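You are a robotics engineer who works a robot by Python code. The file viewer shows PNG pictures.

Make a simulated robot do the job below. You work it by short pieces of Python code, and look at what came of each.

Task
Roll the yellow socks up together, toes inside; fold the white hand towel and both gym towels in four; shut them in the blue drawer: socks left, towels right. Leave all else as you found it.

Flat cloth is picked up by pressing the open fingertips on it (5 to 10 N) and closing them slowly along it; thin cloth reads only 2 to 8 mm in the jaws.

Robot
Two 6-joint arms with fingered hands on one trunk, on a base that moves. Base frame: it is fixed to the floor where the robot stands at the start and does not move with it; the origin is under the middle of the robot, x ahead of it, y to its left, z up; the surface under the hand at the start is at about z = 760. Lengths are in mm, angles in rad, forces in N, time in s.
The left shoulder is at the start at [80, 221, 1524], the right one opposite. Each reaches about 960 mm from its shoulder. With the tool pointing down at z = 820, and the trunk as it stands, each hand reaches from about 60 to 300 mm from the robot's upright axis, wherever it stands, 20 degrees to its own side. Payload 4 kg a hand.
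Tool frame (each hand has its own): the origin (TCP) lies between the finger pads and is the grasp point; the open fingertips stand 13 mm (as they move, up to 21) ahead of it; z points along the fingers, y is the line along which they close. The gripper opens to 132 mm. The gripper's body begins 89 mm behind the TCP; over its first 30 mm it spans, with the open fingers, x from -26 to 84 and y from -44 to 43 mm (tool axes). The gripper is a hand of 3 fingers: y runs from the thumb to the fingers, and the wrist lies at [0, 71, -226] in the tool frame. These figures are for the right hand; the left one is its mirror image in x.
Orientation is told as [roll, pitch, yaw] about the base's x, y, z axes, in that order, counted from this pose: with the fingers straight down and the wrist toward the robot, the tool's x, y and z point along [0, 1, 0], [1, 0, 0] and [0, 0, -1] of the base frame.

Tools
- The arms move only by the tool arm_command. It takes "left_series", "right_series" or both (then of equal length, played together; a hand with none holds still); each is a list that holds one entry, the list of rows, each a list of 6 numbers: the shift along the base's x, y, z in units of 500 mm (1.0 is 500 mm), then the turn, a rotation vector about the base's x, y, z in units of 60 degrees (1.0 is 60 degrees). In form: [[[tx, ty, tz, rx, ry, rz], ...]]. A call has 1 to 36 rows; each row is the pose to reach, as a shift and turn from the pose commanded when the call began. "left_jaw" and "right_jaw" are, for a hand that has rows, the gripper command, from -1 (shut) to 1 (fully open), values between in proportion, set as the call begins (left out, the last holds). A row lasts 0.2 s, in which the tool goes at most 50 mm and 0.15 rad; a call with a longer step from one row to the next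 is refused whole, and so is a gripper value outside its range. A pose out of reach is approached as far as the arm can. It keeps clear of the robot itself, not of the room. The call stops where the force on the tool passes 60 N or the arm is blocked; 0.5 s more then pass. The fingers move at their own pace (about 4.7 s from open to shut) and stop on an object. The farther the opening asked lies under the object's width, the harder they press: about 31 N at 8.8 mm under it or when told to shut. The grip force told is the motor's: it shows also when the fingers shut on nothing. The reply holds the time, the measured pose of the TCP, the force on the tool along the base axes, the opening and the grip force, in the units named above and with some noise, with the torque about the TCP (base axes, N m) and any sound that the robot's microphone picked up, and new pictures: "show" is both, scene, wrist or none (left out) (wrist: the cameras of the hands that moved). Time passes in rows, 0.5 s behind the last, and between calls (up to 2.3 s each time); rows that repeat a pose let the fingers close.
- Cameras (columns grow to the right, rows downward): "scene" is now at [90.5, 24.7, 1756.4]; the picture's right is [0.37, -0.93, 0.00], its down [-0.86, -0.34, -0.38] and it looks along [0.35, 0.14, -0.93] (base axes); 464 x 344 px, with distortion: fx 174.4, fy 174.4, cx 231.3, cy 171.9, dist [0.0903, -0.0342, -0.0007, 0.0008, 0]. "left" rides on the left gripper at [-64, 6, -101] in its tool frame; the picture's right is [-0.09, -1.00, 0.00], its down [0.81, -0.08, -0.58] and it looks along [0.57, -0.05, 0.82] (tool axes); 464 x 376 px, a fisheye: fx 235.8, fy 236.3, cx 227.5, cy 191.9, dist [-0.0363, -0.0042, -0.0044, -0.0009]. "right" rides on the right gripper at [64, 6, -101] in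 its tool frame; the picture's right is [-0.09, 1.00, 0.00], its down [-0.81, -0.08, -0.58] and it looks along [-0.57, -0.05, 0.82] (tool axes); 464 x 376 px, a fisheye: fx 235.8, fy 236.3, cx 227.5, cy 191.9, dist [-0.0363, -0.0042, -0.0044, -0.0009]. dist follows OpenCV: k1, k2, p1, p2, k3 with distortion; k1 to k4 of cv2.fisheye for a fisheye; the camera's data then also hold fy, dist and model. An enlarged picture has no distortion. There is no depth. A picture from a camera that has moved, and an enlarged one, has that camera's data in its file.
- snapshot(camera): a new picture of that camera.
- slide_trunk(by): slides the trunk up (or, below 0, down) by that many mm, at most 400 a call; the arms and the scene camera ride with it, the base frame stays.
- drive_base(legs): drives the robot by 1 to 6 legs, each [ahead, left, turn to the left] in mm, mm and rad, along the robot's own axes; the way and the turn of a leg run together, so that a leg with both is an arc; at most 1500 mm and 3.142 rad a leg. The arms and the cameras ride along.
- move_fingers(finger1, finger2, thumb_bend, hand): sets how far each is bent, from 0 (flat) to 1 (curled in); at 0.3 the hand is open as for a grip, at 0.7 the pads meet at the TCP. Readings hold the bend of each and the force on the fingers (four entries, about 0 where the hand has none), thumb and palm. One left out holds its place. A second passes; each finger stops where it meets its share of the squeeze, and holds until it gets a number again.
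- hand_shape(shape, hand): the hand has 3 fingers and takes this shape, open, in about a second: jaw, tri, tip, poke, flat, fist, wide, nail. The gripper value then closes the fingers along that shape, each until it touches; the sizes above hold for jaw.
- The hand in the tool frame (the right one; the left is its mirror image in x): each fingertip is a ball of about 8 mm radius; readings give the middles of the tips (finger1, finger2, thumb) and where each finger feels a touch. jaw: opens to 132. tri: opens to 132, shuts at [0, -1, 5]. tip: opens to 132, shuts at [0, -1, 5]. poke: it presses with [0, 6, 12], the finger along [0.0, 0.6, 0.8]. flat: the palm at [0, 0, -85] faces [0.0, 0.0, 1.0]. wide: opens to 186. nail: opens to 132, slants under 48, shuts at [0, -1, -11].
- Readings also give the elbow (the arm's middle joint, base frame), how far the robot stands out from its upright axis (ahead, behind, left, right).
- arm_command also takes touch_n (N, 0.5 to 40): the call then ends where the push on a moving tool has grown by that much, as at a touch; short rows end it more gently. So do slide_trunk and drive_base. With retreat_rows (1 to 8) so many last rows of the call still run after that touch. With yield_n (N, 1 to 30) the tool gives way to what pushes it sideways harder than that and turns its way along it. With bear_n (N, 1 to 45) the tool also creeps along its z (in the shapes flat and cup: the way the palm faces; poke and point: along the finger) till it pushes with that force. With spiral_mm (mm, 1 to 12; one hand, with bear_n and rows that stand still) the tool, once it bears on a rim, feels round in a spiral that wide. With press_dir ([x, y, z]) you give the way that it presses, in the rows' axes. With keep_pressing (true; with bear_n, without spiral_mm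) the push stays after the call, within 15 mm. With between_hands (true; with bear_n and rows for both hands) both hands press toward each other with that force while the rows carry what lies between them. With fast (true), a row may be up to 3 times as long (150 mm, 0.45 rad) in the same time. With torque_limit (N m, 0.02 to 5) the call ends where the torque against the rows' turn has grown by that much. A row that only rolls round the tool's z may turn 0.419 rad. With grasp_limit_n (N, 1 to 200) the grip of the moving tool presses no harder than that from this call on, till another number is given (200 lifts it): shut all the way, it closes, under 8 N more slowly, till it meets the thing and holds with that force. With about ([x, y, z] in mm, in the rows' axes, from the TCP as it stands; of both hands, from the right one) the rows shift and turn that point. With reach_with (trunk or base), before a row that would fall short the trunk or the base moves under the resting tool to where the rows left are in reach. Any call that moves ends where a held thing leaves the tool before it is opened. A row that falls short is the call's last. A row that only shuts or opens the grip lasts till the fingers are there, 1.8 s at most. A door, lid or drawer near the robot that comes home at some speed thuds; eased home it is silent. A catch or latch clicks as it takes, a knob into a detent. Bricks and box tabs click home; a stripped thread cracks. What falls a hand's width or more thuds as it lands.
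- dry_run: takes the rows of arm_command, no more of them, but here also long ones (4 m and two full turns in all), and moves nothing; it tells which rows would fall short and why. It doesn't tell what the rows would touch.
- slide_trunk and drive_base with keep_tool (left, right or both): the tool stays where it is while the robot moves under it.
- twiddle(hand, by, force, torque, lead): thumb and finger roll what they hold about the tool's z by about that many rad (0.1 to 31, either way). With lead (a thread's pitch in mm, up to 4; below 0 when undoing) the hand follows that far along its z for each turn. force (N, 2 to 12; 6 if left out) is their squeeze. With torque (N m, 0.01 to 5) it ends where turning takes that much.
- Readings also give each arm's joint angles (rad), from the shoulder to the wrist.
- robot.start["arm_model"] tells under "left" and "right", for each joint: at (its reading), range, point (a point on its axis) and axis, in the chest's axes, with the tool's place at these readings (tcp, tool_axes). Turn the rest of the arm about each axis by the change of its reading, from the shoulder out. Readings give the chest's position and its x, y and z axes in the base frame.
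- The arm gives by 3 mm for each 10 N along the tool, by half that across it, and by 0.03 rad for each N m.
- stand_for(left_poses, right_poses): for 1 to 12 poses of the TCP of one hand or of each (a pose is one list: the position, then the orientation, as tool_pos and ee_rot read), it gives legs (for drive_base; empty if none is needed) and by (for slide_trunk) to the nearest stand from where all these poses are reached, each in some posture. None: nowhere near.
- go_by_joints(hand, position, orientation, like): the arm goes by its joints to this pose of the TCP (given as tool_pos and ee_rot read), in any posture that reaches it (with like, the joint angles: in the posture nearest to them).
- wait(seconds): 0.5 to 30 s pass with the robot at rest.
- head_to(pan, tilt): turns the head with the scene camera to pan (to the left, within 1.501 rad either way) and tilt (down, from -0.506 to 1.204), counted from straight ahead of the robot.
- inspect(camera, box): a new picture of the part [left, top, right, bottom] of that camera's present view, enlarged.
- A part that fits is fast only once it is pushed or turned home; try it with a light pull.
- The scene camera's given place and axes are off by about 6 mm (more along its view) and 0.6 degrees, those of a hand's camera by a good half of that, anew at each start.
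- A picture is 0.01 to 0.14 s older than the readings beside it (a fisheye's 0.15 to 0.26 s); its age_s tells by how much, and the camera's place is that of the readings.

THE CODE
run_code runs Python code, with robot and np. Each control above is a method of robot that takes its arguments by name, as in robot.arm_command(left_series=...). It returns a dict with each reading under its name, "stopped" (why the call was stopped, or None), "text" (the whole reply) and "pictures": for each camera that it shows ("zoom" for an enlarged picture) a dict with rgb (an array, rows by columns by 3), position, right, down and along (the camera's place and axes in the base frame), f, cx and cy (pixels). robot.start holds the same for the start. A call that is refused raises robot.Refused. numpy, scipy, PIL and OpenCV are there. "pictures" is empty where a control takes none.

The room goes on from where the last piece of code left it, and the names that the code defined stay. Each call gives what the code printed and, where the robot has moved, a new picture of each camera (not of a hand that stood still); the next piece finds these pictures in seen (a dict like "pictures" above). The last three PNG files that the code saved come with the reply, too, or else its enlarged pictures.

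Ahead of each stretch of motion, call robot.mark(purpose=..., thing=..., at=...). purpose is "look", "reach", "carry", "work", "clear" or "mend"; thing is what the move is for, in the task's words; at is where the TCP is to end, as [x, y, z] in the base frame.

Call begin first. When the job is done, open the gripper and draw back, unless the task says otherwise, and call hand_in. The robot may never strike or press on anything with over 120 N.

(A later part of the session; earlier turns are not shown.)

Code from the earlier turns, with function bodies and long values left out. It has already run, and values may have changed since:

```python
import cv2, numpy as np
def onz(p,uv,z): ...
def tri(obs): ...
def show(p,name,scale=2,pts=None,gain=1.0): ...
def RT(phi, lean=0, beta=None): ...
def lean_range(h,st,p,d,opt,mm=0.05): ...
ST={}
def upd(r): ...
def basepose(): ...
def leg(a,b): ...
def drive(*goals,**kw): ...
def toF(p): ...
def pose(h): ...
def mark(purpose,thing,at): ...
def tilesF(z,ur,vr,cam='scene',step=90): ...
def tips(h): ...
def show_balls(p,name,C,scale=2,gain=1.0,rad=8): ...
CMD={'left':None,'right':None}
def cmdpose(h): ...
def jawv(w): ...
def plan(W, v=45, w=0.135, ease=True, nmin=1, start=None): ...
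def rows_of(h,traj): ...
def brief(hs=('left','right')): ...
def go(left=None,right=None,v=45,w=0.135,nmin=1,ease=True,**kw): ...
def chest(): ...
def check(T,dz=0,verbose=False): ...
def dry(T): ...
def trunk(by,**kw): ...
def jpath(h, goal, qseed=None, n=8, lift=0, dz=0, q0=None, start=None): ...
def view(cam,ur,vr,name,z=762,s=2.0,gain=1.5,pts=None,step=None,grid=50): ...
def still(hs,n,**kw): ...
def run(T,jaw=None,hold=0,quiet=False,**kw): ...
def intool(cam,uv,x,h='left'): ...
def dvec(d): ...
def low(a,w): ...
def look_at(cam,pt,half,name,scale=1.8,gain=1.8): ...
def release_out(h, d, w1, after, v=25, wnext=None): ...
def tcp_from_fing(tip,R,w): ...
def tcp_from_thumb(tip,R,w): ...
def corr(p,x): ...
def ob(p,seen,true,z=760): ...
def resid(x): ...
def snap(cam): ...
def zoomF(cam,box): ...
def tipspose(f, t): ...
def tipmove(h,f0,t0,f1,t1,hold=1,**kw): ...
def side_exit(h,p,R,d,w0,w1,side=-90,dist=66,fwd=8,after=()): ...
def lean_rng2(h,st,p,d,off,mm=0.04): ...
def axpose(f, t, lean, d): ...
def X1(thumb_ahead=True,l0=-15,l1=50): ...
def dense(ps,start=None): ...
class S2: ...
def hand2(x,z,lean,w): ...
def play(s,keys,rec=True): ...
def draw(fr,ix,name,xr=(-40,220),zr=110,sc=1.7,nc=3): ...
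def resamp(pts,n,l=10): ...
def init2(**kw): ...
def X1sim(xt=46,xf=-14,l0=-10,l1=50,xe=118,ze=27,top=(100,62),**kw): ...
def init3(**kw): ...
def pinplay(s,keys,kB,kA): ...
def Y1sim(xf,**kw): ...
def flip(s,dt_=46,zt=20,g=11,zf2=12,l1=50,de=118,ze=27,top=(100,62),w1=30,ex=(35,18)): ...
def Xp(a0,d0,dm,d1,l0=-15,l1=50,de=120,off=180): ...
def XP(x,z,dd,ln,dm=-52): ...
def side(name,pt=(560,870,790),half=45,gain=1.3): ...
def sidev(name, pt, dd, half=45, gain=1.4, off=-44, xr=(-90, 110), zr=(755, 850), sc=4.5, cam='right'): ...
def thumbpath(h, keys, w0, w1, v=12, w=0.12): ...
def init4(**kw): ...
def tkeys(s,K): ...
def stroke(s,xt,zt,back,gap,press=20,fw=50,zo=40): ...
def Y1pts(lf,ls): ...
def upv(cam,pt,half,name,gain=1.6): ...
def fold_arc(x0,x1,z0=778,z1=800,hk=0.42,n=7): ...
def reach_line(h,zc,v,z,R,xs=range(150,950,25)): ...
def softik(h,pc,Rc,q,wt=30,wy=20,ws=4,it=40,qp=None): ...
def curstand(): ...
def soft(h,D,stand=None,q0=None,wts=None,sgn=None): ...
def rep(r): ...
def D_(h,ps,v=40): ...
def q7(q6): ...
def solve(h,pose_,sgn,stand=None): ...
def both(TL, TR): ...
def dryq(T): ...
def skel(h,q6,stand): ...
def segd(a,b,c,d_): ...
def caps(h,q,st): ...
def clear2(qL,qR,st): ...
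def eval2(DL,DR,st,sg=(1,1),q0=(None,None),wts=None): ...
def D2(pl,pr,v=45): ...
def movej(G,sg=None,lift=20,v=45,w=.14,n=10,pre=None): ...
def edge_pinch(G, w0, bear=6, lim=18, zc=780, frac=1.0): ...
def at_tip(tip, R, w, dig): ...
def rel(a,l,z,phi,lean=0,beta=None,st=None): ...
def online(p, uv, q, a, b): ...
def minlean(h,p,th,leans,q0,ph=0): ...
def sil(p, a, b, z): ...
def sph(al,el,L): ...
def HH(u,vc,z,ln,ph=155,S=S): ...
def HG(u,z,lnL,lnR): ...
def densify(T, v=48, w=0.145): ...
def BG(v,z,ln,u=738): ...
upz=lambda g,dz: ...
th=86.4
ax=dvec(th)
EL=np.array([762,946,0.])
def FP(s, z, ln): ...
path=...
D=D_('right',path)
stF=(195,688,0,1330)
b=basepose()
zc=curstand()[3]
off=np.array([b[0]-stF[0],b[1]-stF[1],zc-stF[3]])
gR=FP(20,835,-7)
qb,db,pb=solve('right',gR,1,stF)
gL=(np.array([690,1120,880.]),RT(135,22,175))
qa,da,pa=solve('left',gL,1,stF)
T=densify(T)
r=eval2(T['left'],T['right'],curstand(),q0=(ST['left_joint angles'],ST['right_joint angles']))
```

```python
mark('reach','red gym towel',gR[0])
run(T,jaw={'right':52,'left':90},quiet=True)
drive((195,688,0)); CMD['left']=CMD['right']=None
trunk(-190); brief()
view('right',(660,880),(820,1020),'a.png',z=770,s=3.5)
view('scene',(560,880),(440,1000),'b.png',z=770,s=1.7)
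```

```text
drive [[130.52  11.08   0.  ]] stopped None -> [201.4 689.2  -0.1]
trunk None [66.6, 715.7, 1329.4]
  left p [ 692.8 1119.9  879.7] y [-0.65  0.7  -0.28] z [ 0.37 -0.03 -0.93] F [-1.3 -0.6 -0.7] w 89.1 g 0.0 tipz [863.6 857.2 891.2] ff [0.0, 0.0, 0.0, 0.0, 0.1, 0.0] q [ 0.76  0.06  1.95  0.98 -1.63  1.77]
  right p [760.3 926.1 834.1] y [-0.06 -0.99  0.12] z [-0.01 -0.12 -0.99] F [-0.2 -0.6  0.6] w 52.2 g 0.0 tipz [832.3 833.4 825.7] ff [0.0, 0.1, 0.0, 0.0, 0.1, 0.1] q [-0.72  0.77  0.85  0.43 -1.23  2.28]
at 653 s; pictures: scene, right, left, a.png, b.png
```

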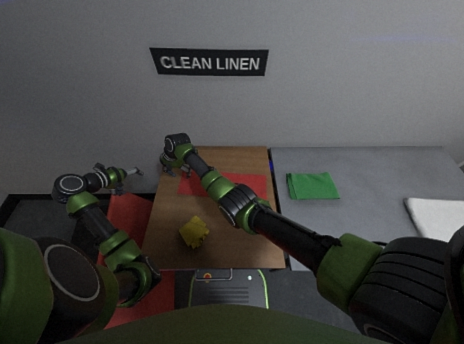

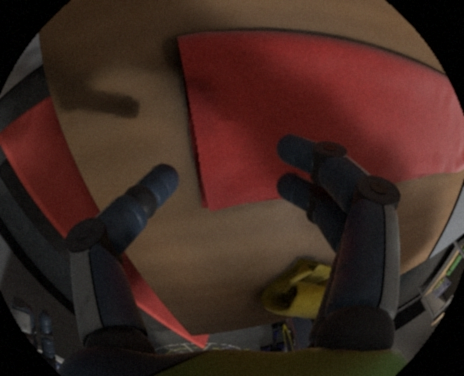

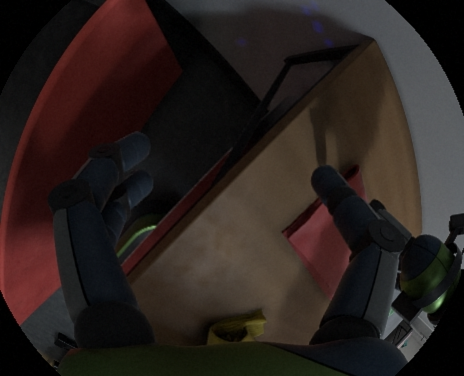

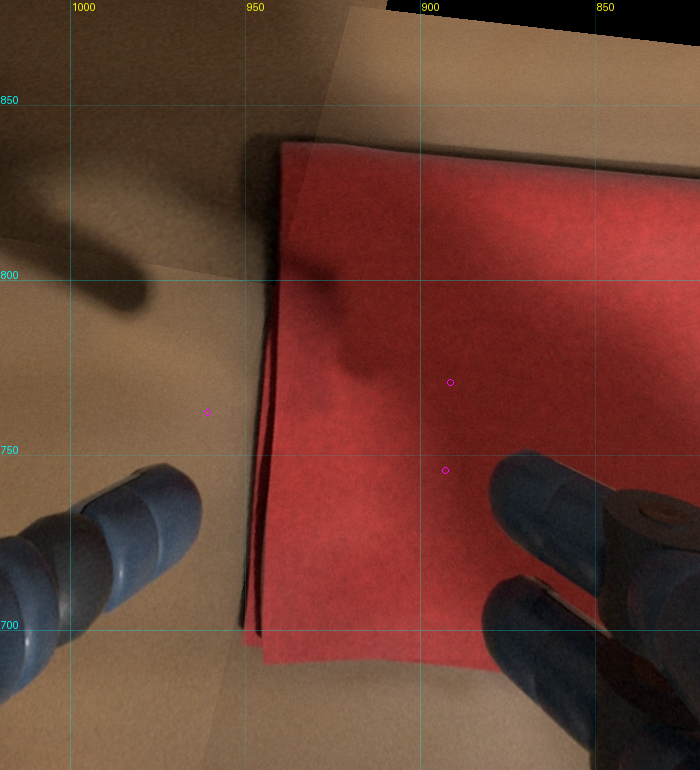

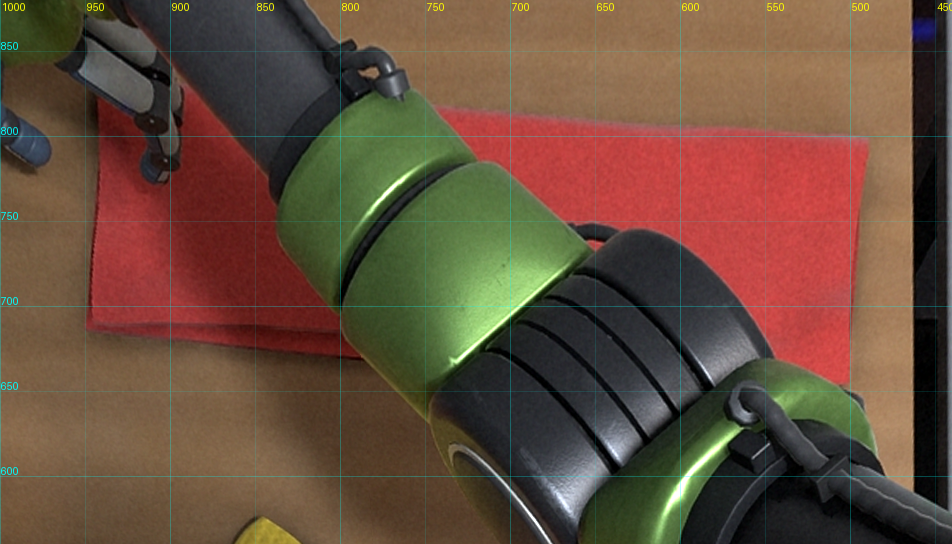

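```python
g=FP(21,778,-7)
mark('reach','red gym towel',FP(44,778,-7)[0])
edge_pinch({'right':((g[0][0]+1,g[0][1]),g[1])},52,zc=783,frac=1,bear=7)
mark('work','red gym towel',FP(408,803,46)[0])
go(right=[FP(50,795,-6),FP(82,846,0)],v=16)
look_at('left',(760,880,800),70,'a.png',scale=1.8,gain=2.2)
show(snap('right'),'b.png',2,gain=2.0)
```

```text
note: ['left_mean force: [-1.23, -0.92, -0.84]', 'right_mean force: [-0.81, -0.73, 3.28]', 'right_touch: [-, -, [1.3, -37.0, 14.4]]']
  right p [762.4 925.4 778.8] y [-0.06 -0.99  0.11] z [-0.01 -0.11 -0.99] F [-2.1 -0.9  7.7] w 52.0 g 0.1 tipz [776.8 777.9 771.3] ff [0.0, 0.0, 0.0, 0.0, 6.1, 0.0] q [-0.71  0.83  0.59  0.48 -1.03  2.17]
  note: ['left_mean force: [-1.41, -0.87, -0.95]', 'right_mean force: [-0.57, 0.16, 8.59]']
  right p [759.7 899.  778.9] y [-0.06 -0.99  0.13] z [-0.   -0.13 -0.99] F [-0.  -1.1  8.4] w 5.8 g 17.7 tipz [774.4 774.5 772.6] ff [0.1, 0.0, 0.0, 0.0, 0.0, 0.0] q [-0.69  0.72  0.78  0.45 -1.13  2.2 ]
  right p [757.1 863.8 845.4] y [-0.06 -1.    0.  ] z [-0.01 -0.   -1.  ] F [-0.6  0.   0.7] w 5.8 g 18.4 tipz [839.9 841.3 841.3] ff [0.2, 0.0, 0.0, 0.0, 0.1, 0.1] q [-0.6   0.56  1.23  0.55 -1.36  2.24]
at 661 s; pictures: scene, right, a.png, b.png
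```

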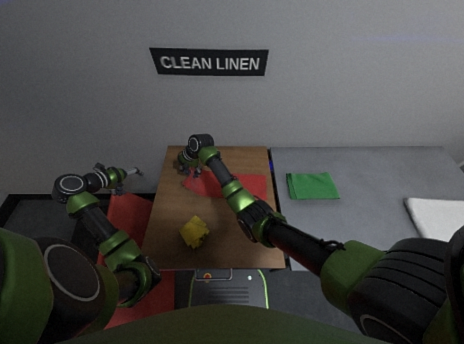

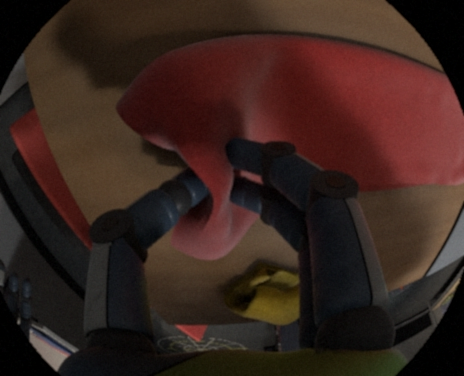

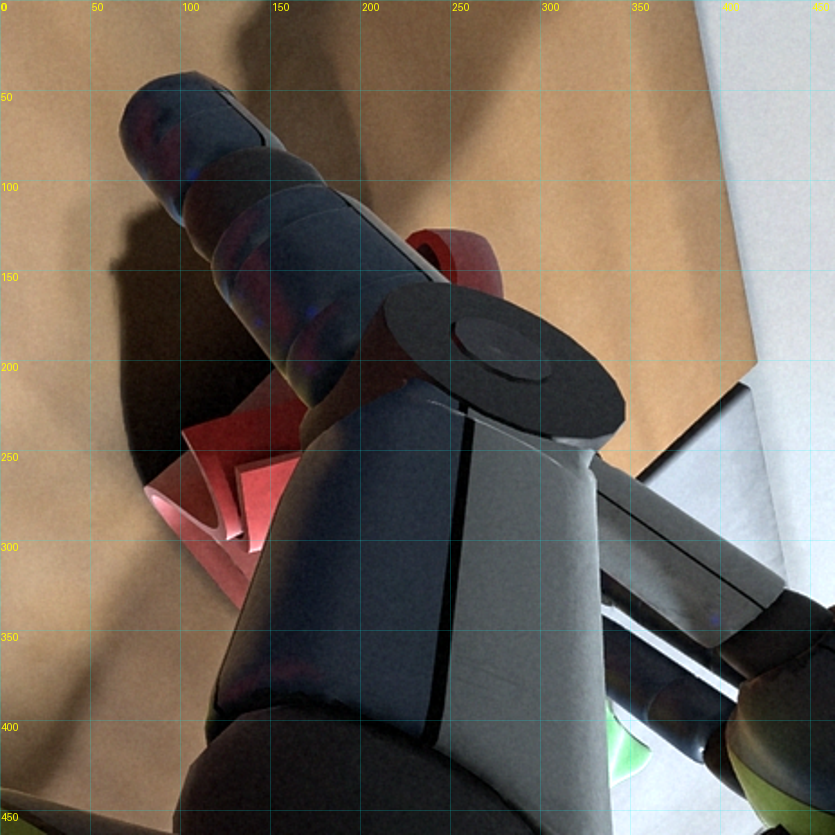

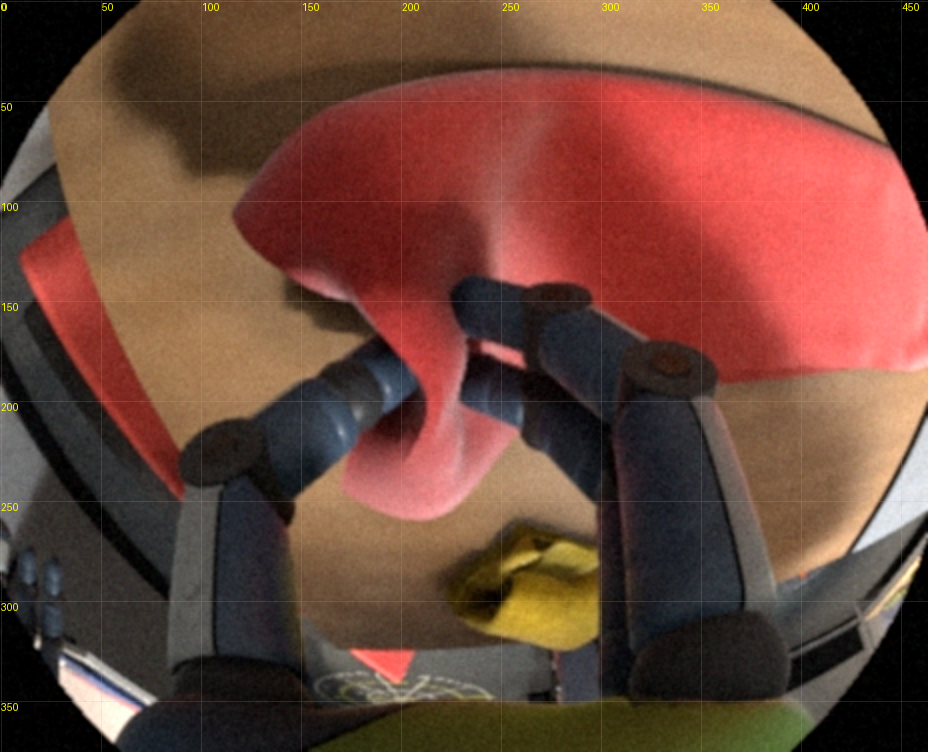

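```python
look_at('scene',(740,890,800),24,'a.png',scale=2,gain=2.0)
show(zoomF('left',[290,190,340,260]),'b.png',2,gain=2.4)
show(zoomF('right',[110,90,280,270]),'c.png',1.8,gain=2.4)
```

```text
at 661 s; pictures: a.png, b.png, c.png
```

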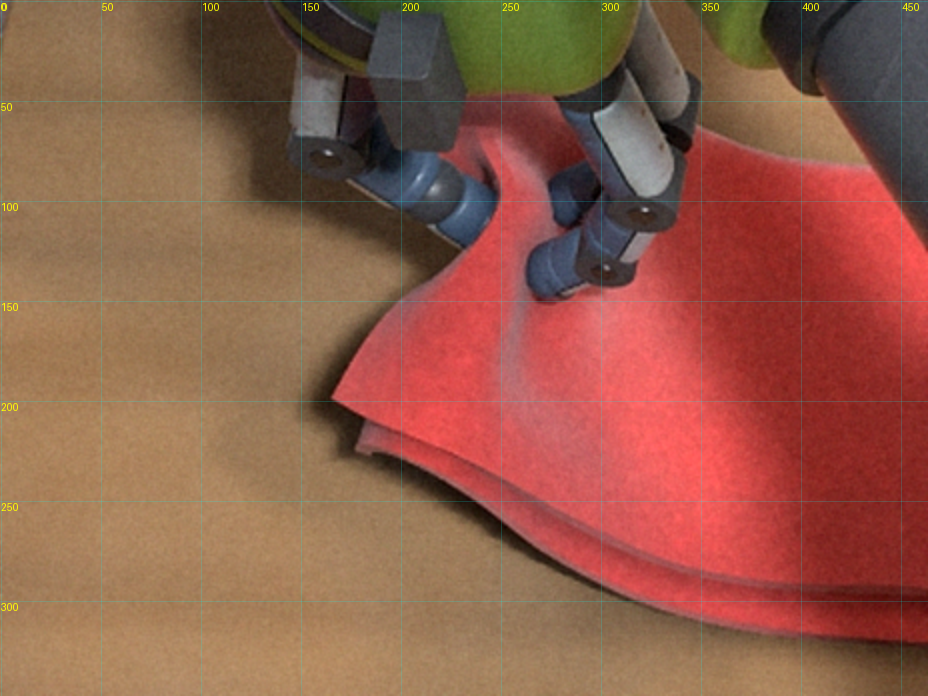

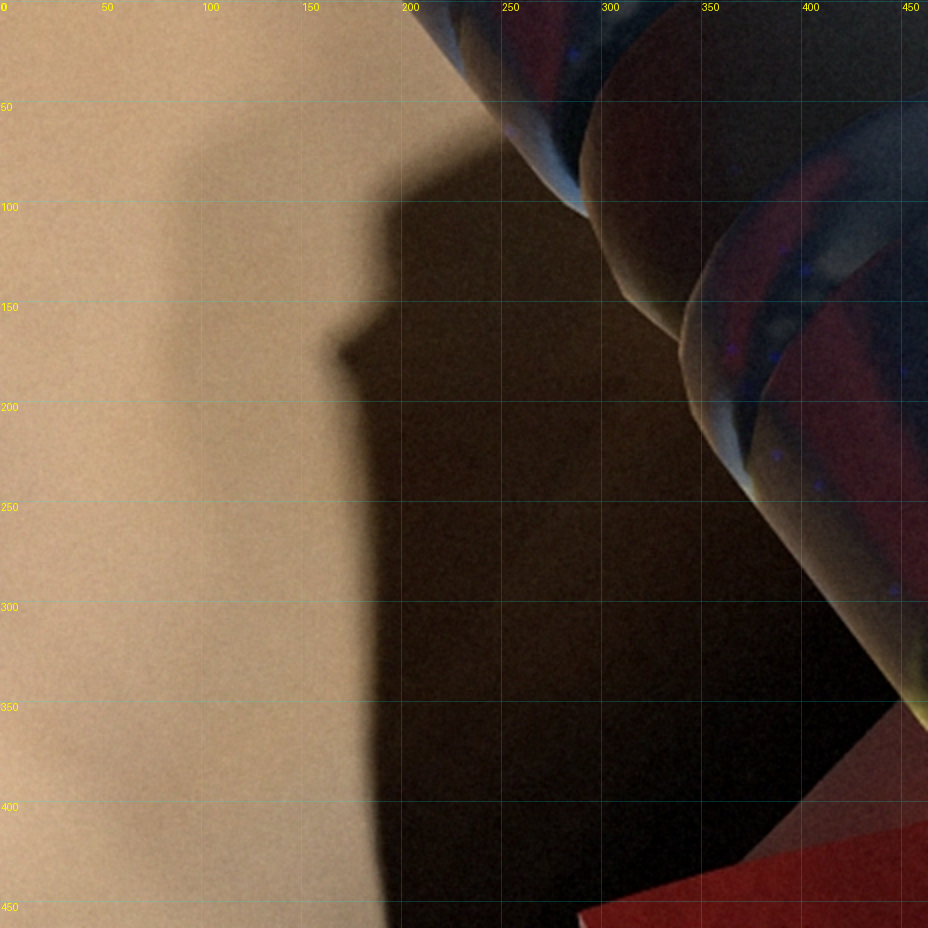

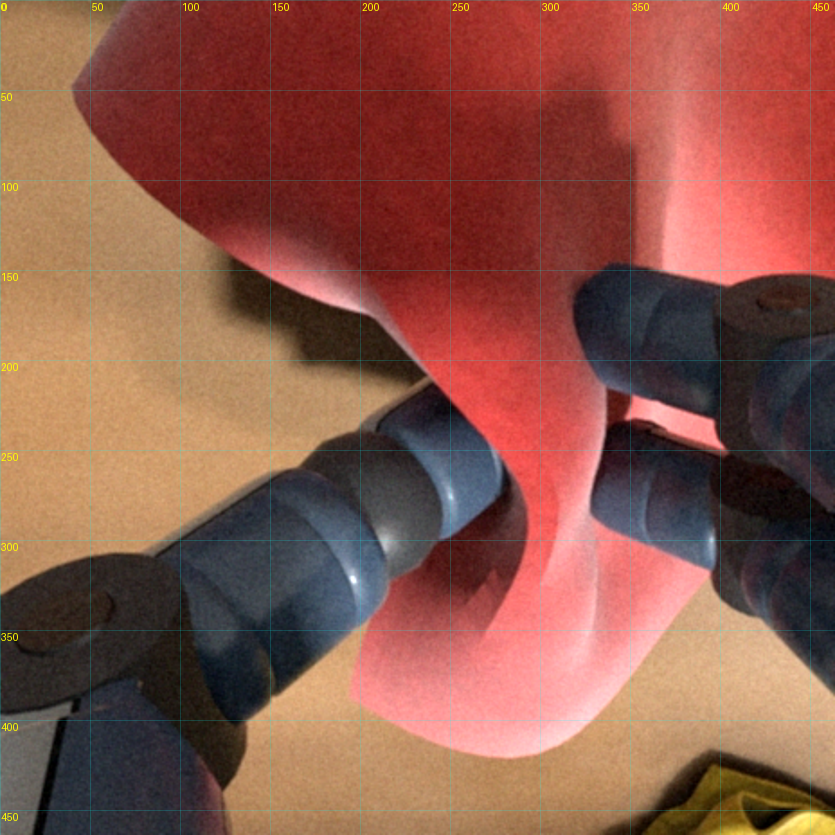

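```python
T=plan({'right':[FP(160,893,12),FP(250,897,25),FP(340,860,38),FP(392,815,45),FP(404,806,46)]},v=26,w=.12)
r=soft('right',T['right']); print(rep(r)); T=densify({'right':r[0]}); d=dryq(T); print(d)
if d==['every row is in reach']:
    run(T)
    view('scene',(600,880),(440,800),'a.png',z=778,s=2.6)
    show(snap('right'),'b.png',2,gain=2.0)
```

```text
start dev [0. 0.] max tilt 0 yaw 0 end [0. 0.] perr 0.0 dq 0.11
['every row is in reach']
  right p [736.8 542.  805.2] y [-0.05 -0.7  -0.72] z [ 0.04  0.72 -0.7 ] F [-0.8 -1.2 -2. ] w 5.4 g 17.8 tipz [798.4 799.7 812.3] ff [0.0, 0.0, 0.1, 0.0, 0.1, 0.0] q [ 0.3   0.24  1.27  1.48 -1.8   1.49]
at 665 s; pictures: scene, right, a.png, b.png
```

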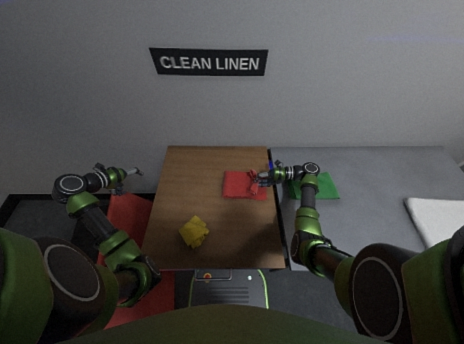

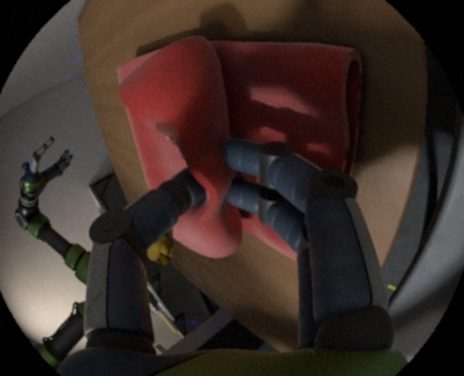

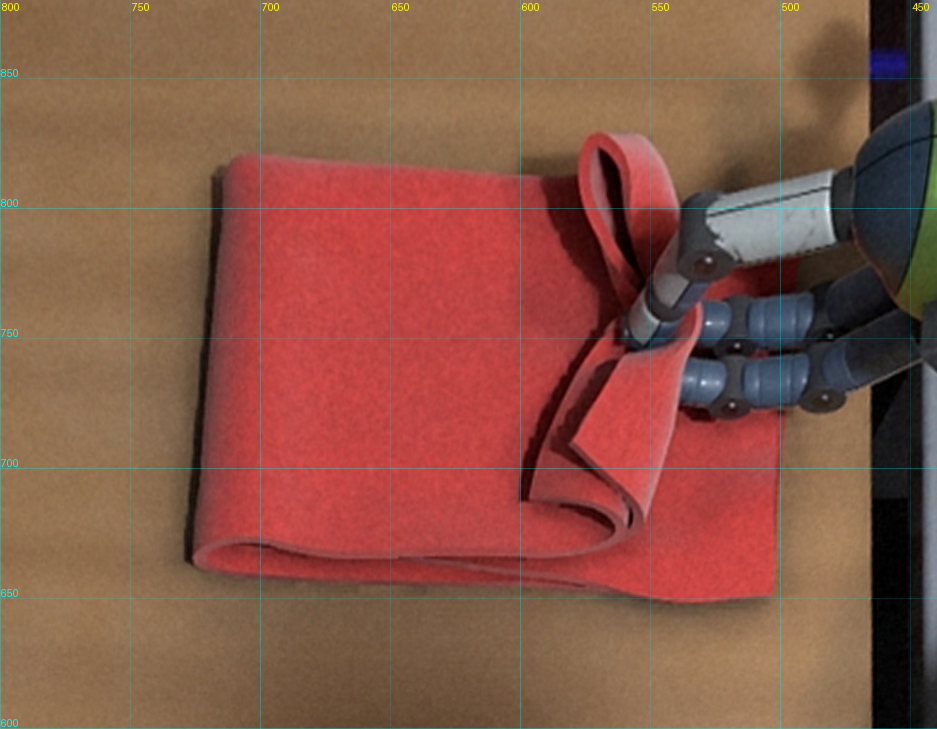

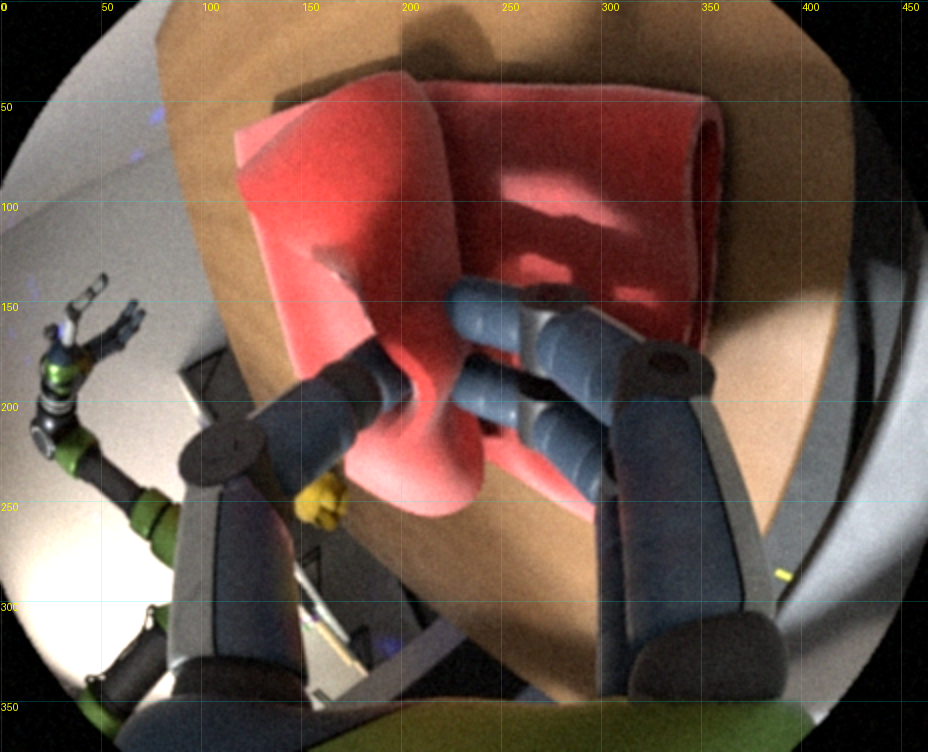

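```python
p,R=cmdpose('right'); n=6
mark('clear','red gym towel',(730,430,880))
run({'right':[(p-R[:,1]*15*(i+1)/n,R) for i in range(n)]},jaw={'right':36},quiet=True)
p,R=cmdpose('right')
T=plan({'right':[(p-ax*30+[0,0,1],R),(p-ax*70+[0,0,8],R),(p-ax*105+[0,0,60],RT(th+180,36,th+180))]},v=16)
r=soft('right',T['right']); print(rep(r)); T=densify({'right':r[0]}); print(dryq(T)); run(T)
view('scene',(600,880),(440,800),'a.png',z=778,s=2.6)
show(snap('right'),'b.png',2,gain=2.0)
```

```text
start dev [0. 0.] max tilt 1 yaw 8 end [1. 8.] perr 0.0 dq 0.07
['every row is in reach']
  right p [731.7 448.5 875.6] y [-0.16 -0.79 -0.59] z [ 0.12  0.57 -0.81] F [-1.4 -1.  -1.3] w 37.7 g 0.1 tipz [855.9 856.1 888.5] ff [0.0, 0.0, 0.1, 0.1, 0.1, 0.0] q [ 0.46  0.22  1.6   1.38 -1.87  1.74]
at 670 s; pictures: scene, right, a.png, b.png
```

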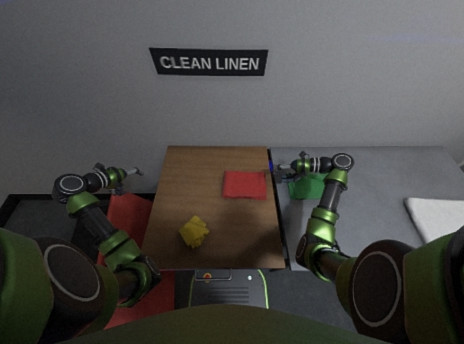

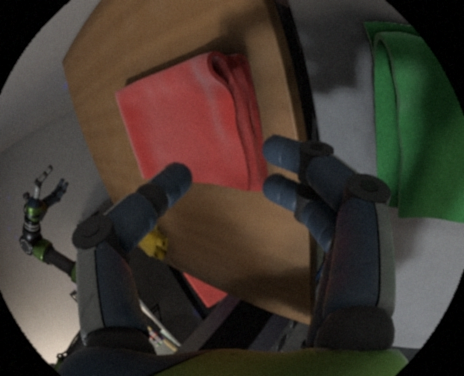

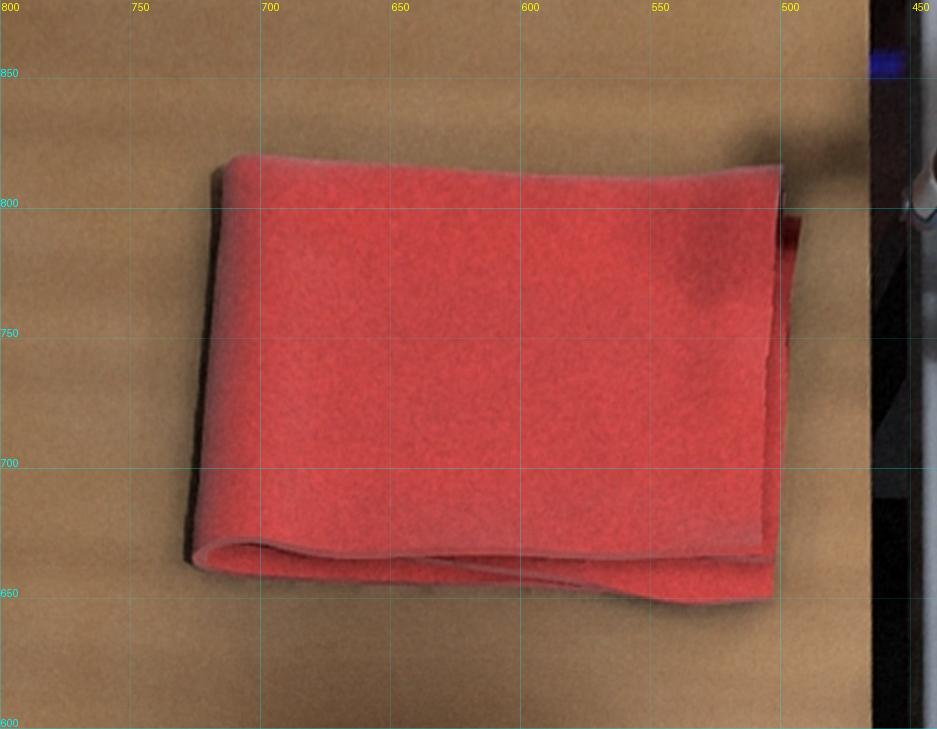

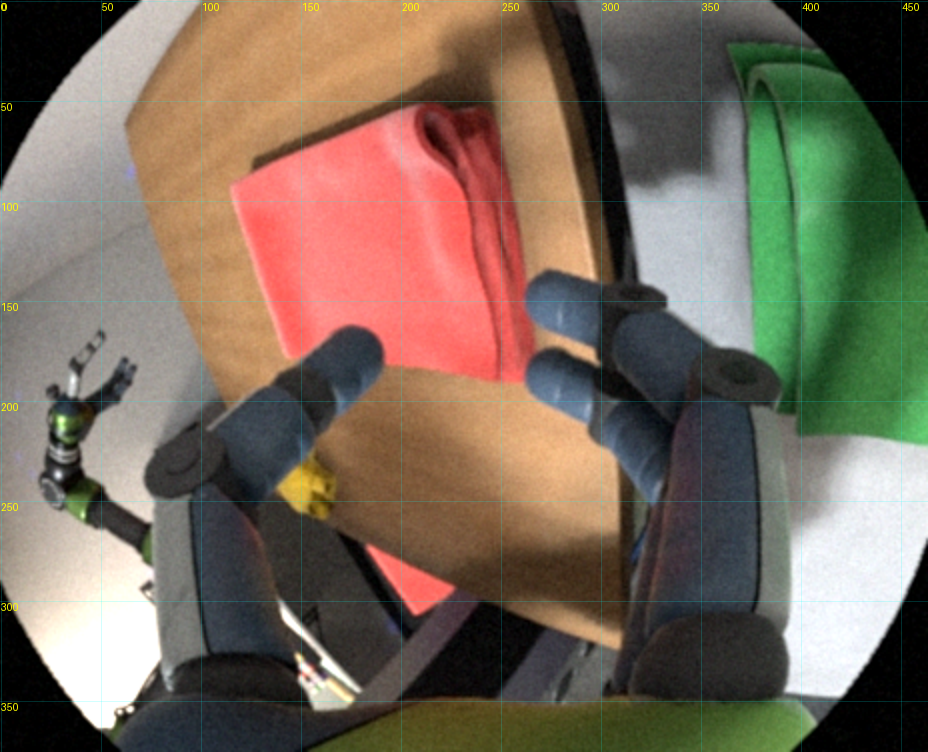

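```python
H1=look_at('scene',(335,760,670),28,'a.png',scale=2,gain=2.4)
view('scene',(400,620),(740,960),'b.png',z=780,s=3.5)
print(H1['position'])
show(snap('left'),'c.png',2,gain=2.4)
```

```text
[ 301.51  686.91 1570.52]
at 670 s; pictures: a.png, b.png, c.png
```

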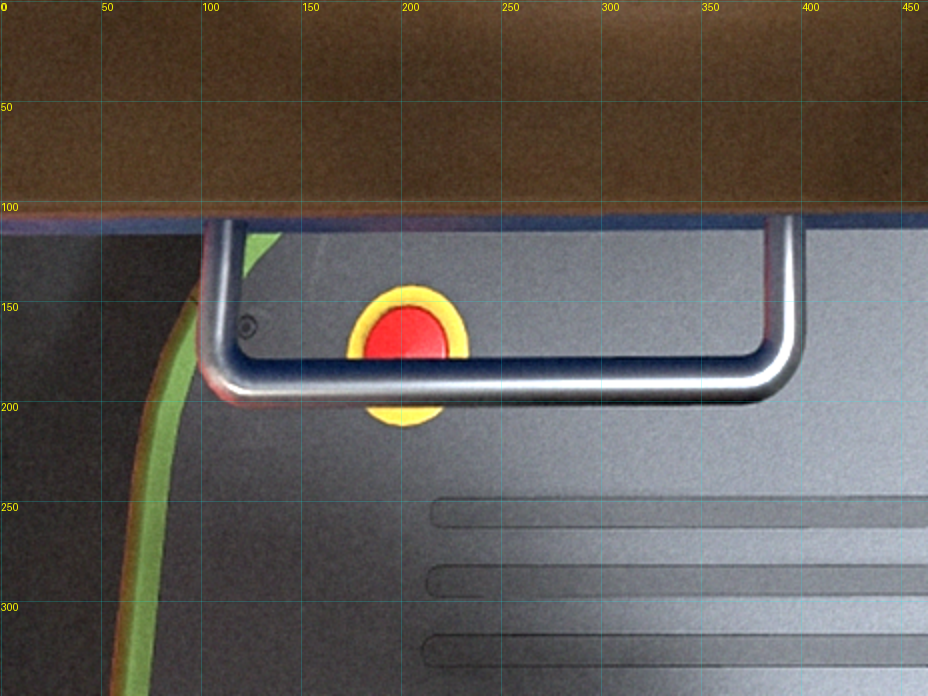

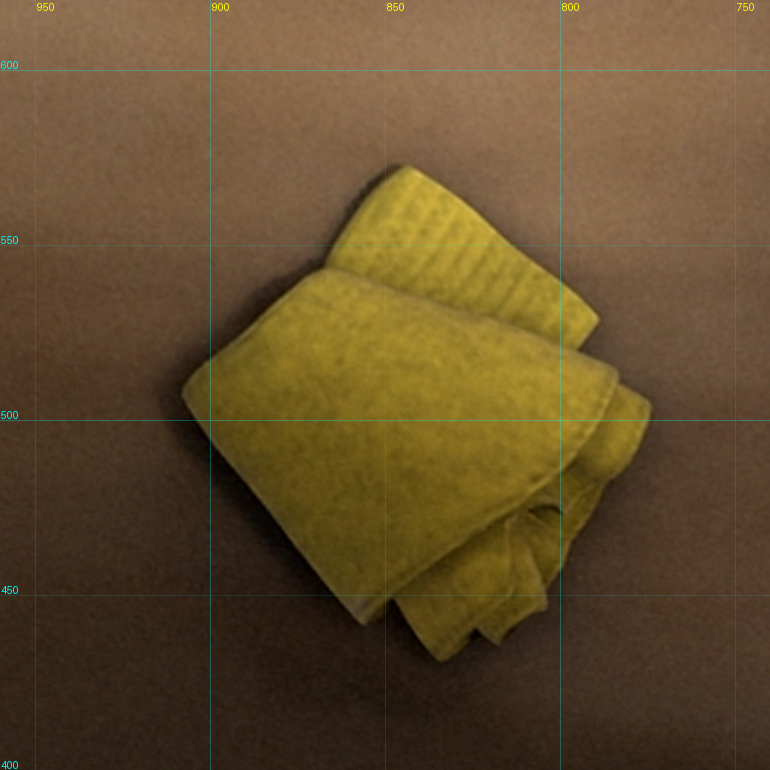

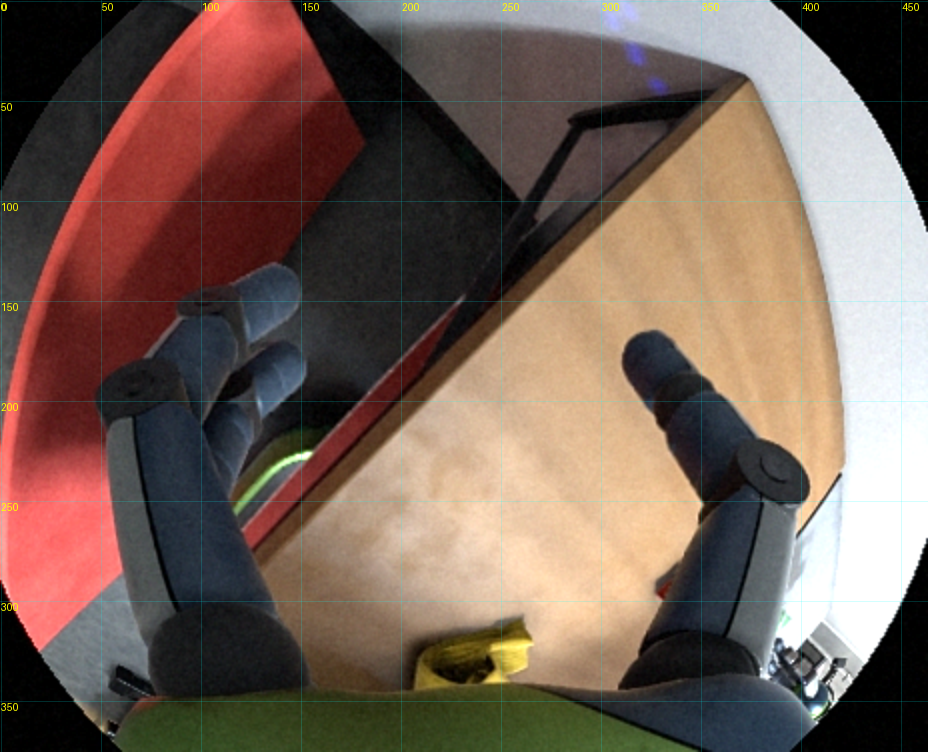

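```python
for z in (650,670,690): print(z,onz(H1,np.array([(112,190),(391,189),(250,112)]),z).round(0).tolist())
pull=lambda ln,phi=0:[((u,762,670),RT(phi,ln,180)) for u in np.linspace(340,-110,10)]
for st in [(30,300,90,1250),(30,300,60,1250),(0,300,45,1250),(30,330,75,1200),(30,330,75,1330)]:
    for ln,phi in ((70,0),(55,0),(70,180),(90,180)):
        for sg in (1,-1):
            r=soft('left',pull(ln,phi),st,sgn=sg)
            if r[1].__abs__().max()<6 and r[2].max()<2: print(st,ln,phi,sg,rep(r),r[3][0].round(2),r[3][-1].round(2))
```

```text
650 [[331.0, 831.0, 650.0], [331.0, 678.0, 650.0], [369.0, 757.0, 650.0]]
670 [[330.0, 828.0, 670.0], [331.0, 678.0, 670.0], [367.0, 756.0, 670.0]]
690 [[330.0, 825.0, 690.0], [330.0, 678.0, 690.0], [366.0, 754.0, 690.0]]
(30, 300, 90, 1250) 70 0 1 start dev [ 0. -0.] max tilt 0 yaw 0 end [ 0. -0.] perr 0.0 dq 0.17 [-0.73  0.42  0.93  0.45 -1.03 -1.02] [ 0.27  0.06  1.42  0.5  -1.63 -1.84]
(30, 300, 90, 1250) 70 0 -1 start dev [0. 0.] max tilt 0 yaw 0 end [ 0. -0.] perr 0.0 dq 0.17 [-0.72  0.43  0.93  0.45 -1.03 -1.02] [ 0.27  0.06  1.42  0.5  -1.63 -1.84]
(30, 300, 90, 1250) 55 0 1 start dev [ 0. -0.] max tilt 0 yaw 0 end [ 0. -0.] perr 0.0 dq 0.18 [-0.78  0.49  0.95  0.2  -1.26 -0.83] [ 0.17  0.02  1.6   0.26 -1.67 -1.71]
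(30, 300, 90, 1250) 55 0 -1 start dev [0. 0.] max tilt 0 yaw 0 end [ 0. -0.] perr 0.0 dq 0.18 [-0.78  0.49  0.95  0.2  -1.26 -0.83] [ 0.17  0.02  1.6   0.26 -1.67 -1.71]
(30, 300, 60, 1250) 70 0 1 start dev [ 0. -0.] max tilt 0 yaw 0 end [ 0. -0.] perr 0.0 dq 0.18 [-0.24  0.05  1.44  0.41 -1.15 -0.91] [ 1.08 -0.11  1.62  0.45 -1.78 -2.09]
(30, 300, 60, 1250) 70 0 -1 start dev [0. 0.] max tilt 0 yaw 0 end [ 0. -0.] perr 0.0 dq 0.18 [-0.24  0.05  1.44  0.41 -1.15 -0.91] [ 1.08 -0.11  1.62  0.45 -1.78 -2.09]
(30, 300, 60, 1250) 55 0 1 start dev [ 0. -0.] max tilt 0 yaw 0 end [ 0. -0.] perr 0.0 dq 0.17 [-0.31  0.12  1.48  0.18 -1.41 -0.74] [ 0.96 -0.18  1.81  0.24 -1.74 -1.97]
(30, 300, 60, 1250) 55 0 -1 start dev [0. 0.] max tilt 0 yaw 0 end [ 0. -0.] perr 0.0 dq 0.17 [-0.31  0.12  1.48  0.18 -1.41 -0.75] [ 0.96 -0.18  1.81  0.24 -1.74 -1.97]
(0, 300, 45, 1250) 70 0 1 start dev [ 0. -0.] max tilt 0 yaw 0 end [ 0. -0.] perr 0.0 dq 0.20 [-0.   -0.05  1.55  0.4  -1.15 -0.88] [ 1.45 -0.15  1.66  0.42 -1.82 -2.19]
(0, 300, 45, 1250) 70 0 -1 start dev [0. 0.] max tilt 0 yaw 0 end [ 0. -0.] perr 0.0 dq 0.20 [-0.   -0.05  1.55  0.4  -1.15 -0.89] [ 1.45 -0.15  1.66  0.42 -1.82 -2.19]
(0, 300, 45, 1250) 55 0 1 start dev [ 0. -0.] max tilt 0 yaw 0 end [ 0. -0.] perr 0.0 dq 0.20 [-0.08  0.02  1.6   0.17 -1.43 -0.71] [ 1.33 -0.23  1.85  0.22 -1.76 -2.08]
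(0, 300, 45, 1250) 55 0 -1 start dev [0. 0.] max tilt 0 yaw 0 end [ 0. -0.] perr 0.0 dq 0.20 [-0.08  0.02  1.6   0.17 -1.43 -0.71] [ 1.33 -0.23  1.85  0.22 -1.76 -2.08]
(30, 330, 75, 1200) 70 0 1 start dev [ 0. -0.] max tilt 0 yaw 0 end [ 0. -0.] perr 0.0 dq 0.17 [-0.54  0.14  1.47  0.38 -1.25 -0.82] [ 0.69 -0.14  1.79  0.49 -1.85 -1.9 ]
(30, 330, 75, 1200) 70 0 -1 start dev [0. 0.] max tilt 0 yaw 0 end [ 0. -0.] perr 0.0 dq 0.17 [-0.54  0.15  1.47  0.38 -1.25 -0.82] [ 0.69 -0.14  1.79  0.49 -1.85 -1.9 ]
(30, 330, 75, 1200) 55 0 1 start dev [ 0. -0.] max tilt 0 yaw 0 end [ 0. -0.] perr 0.0 dq 0.17 [-0.61  0.23  1.48  0.17 -1.52 -0.69] [ 0.56 -0.18  1.95  0.26 -1.84 -1.8 ]
(30, 330, 75, 1200) 55 0 -1 start dev [0. 0.] max tilt 0 yaw 0 end [ 0. -0.] perr 0.0 dq 0.17 [-0.61  0.23  1.48  0.17 -1.52 -0.69] [ 0.56 -0.18  1.95  0.26 -1.84 -1.8 ]
(30, 330, 75, 1330) 70 0 1 start dev [ 0. -0.] max tilt 0 yaw 0 end [ 0. -0.] perr 0.0 dq 0.17 [-0.55  0.26  0.92  0.48 -0.85 -1.02] [ 0.69 -0.06  1.32  0.47 -1.5  -2.08]
(30, 330, 75, 1330) 70 0 -1 start dev [0. 0.] max tilt 0 yaw 0 end [ 0. -0.] perr 0.0 dq 0.17 [-0.54  0.26  0.92  0.48 -0.85 -1.03] [ 0.69 -0.06  1.32  0.47 -1.5  -2.08]
(30, 330, 75, 1330) 55 0 1 start dev [ 0. -0.] max tilt 0 yaw 0 end [ 0. -0.] perr 0.0 dq 0.17 [-0.61  0.3   1.    0.19 -1.11 -0.77] [ 0.56 -0.14  1.54  0.25 -1.48 -1.89]
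(30, 330, 75, 1330) 55 0 -1 start dev [0. 0.] max tilt 0 yaw 0 end [ 0. -0.] perr 0.0 dq 0.17 [-0.61  0.3   1.    0.19 -1.11 -0.77] [ 0.56 -0.14  1.54  0.25 -1.48 -1.89]
at 670 s; pictures: none, as the robot has not moved
```

```python
mark('reach','blue drawer',(340,753,670))
drive((30,330,75)); CMD['left']=CMD['right']=None; brief()
H2=look_at('scene',(340,753,670),32,'a.png',scale=2,gain=2.2)
show(snap('scene'),'b.png',2,gain=1.5)
```

```text
drive [[-381.16 -194.67    1.31]] stopped None -> [ 27.8 325.8  73.1]
  left p [-245.1  924.7  878.9] y [-0.86 -0.42 -0.28] z [ 0.13  0.35 -0.93] F [ 0.1 -1.4 -0.9] w 89.1 g 0.0 tipz [862.9 856.5 890.3] ff [0.1, 0.0, 0.0, 0.0, 0.0, 0.0] q [ 0.76  0.06  1.95  0.98 -1.62  1.77]
  right p [407.7 768.6 875.5] y [ 0.72 -0.38 -0.59] z [-0.51  0.28 -0.81] F [ 0.6 -0.2 -1.1] w 37.7 g 0.1 tipz [855.8 856.  888.3] ff [0.0, 0.0, 0.1, 0.0, 0.0, 0.0] q [ 0.46  0.22  1.6   1.38 -1.87  1.75]
at 674 s; pictures: scene, right, left, a.png, b.png
```

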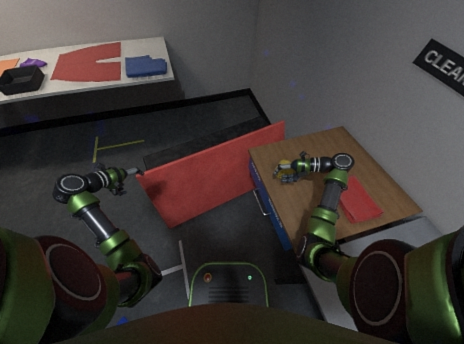

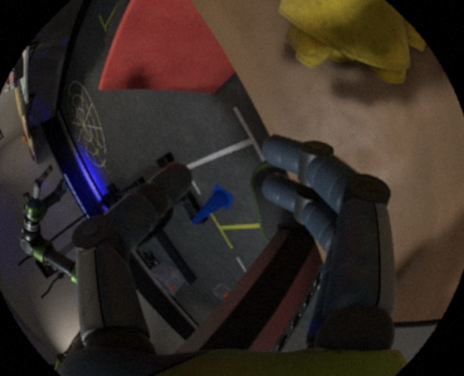

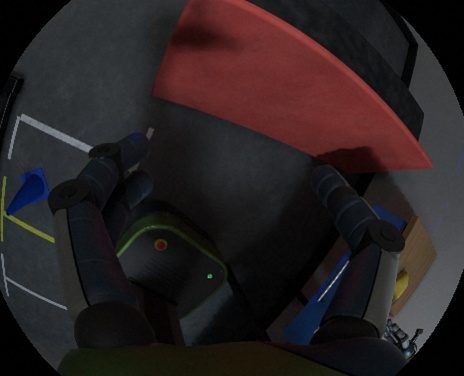

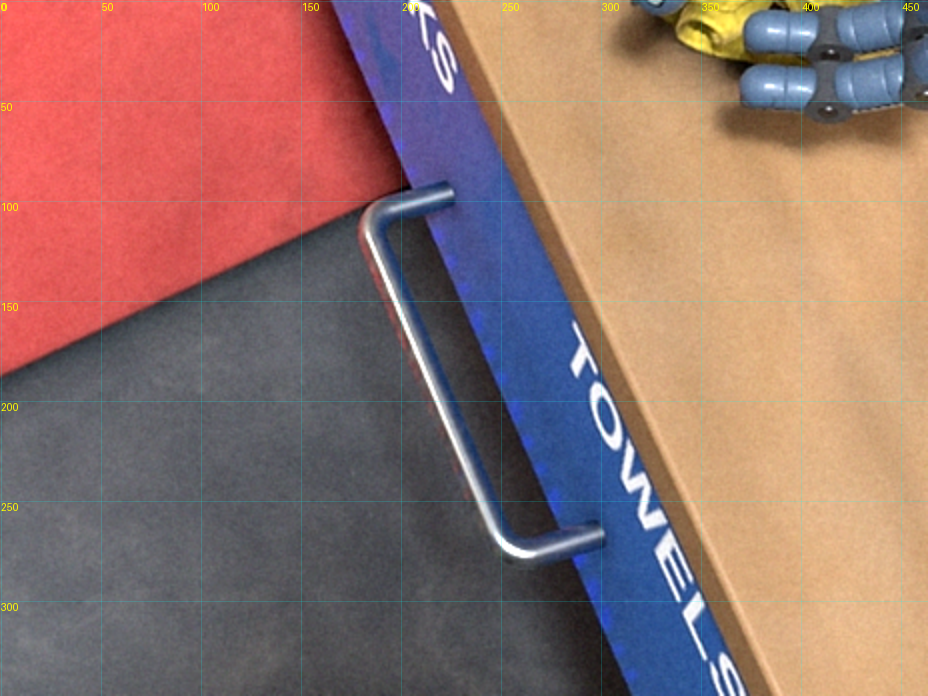

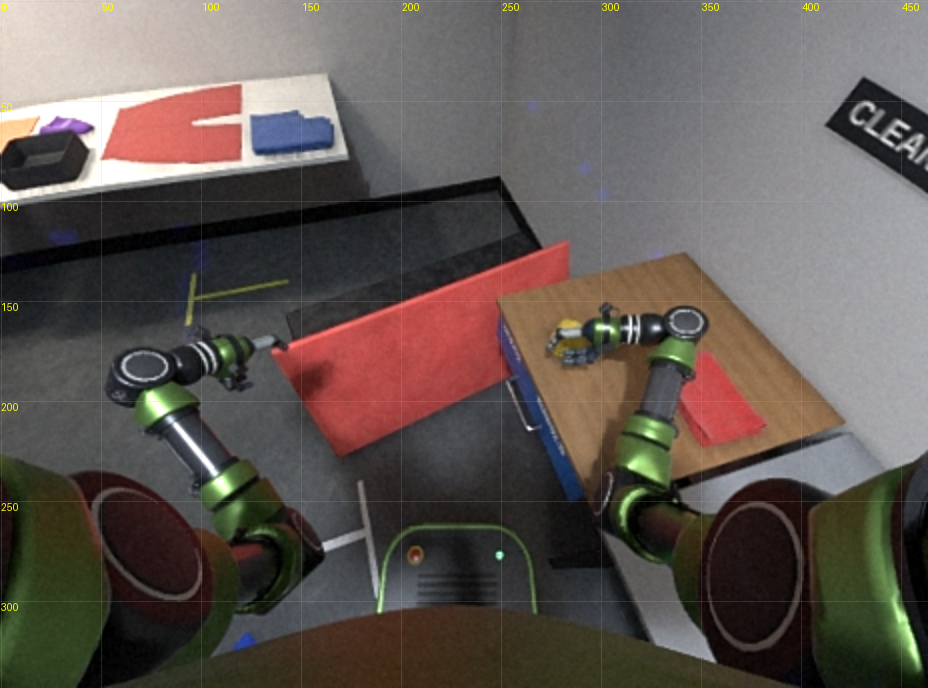

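```python
for a,b in [((112,108),(226,94)),((391,106),(301,266)),((118,184),(187,108)),((385,183),(256,273))]:
    X,e=tri([(H1,a),(H2,b)]); print(X.round(1),np.round(e,1))
ps=snap('scene'); pl=snap('left'); pr=snap('right')
print('barrier foot',onz(ps,np.array([(169,227),(250,189)]),0).round(0))
print('barrier foot L',onz(pl,np.array([(153,96),(320,160)]),0).round(0))
print('barrier top',tri([(ps,(284,121)),(pl,(433,167))]))
for z in (500,600,660): print(z,onz(ps,np.array([(136,174),(200,152),(284,121)]),z).round(0).tolist())
print('foot',onz(ps,np.array([(275,280),(275,283)]),20).round(0))
print(ST['stands out'])
show(zoomF('left',[90,200,300,370]),'a.png',2,gain=3.5)
show(pr,'b.png',2,gain=2.2)
```

```text
[371.3 836.5 642.9] [0.1 0.1]
[372.9 677.2 636.3] [0.3 0.3]
[332.7 829.2 650.1] [1.6 1.6]
[334.4 680.7 641.1] [0.1 0.1]
barrier foot [[-320.  992.    0.]
 [ 489. 1136.    0.]]
barrier foot L [[-317.  970.    0.]
 [ 585. 1135.    0.]]
barrier top (array([ 839.4 , 1419.47,  543.64]), [1.0068380557689072, 1.0068380557684027])
500 [[-379.0, 1252.0, 500.0], [88.0, 1326.0, 500.0], [872.0, 1460.0, 500.0]]
600 [[-339.0, 1175.0, 600.0], [85.0, 1242.0, 600.0], [796.0, 1364.0, 600.0]]
660 [[-314.0, 1129.0, 660.0], [83.0, 1191.0, 660.0], [750.0, 1306.0, 660.0]]
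foot [[397. 370.  20.]
 [389. 353.  20.]]
[610.0, 290.0, 560.0, 480.0]
at 674 s; pictures: a.png, b.png
```

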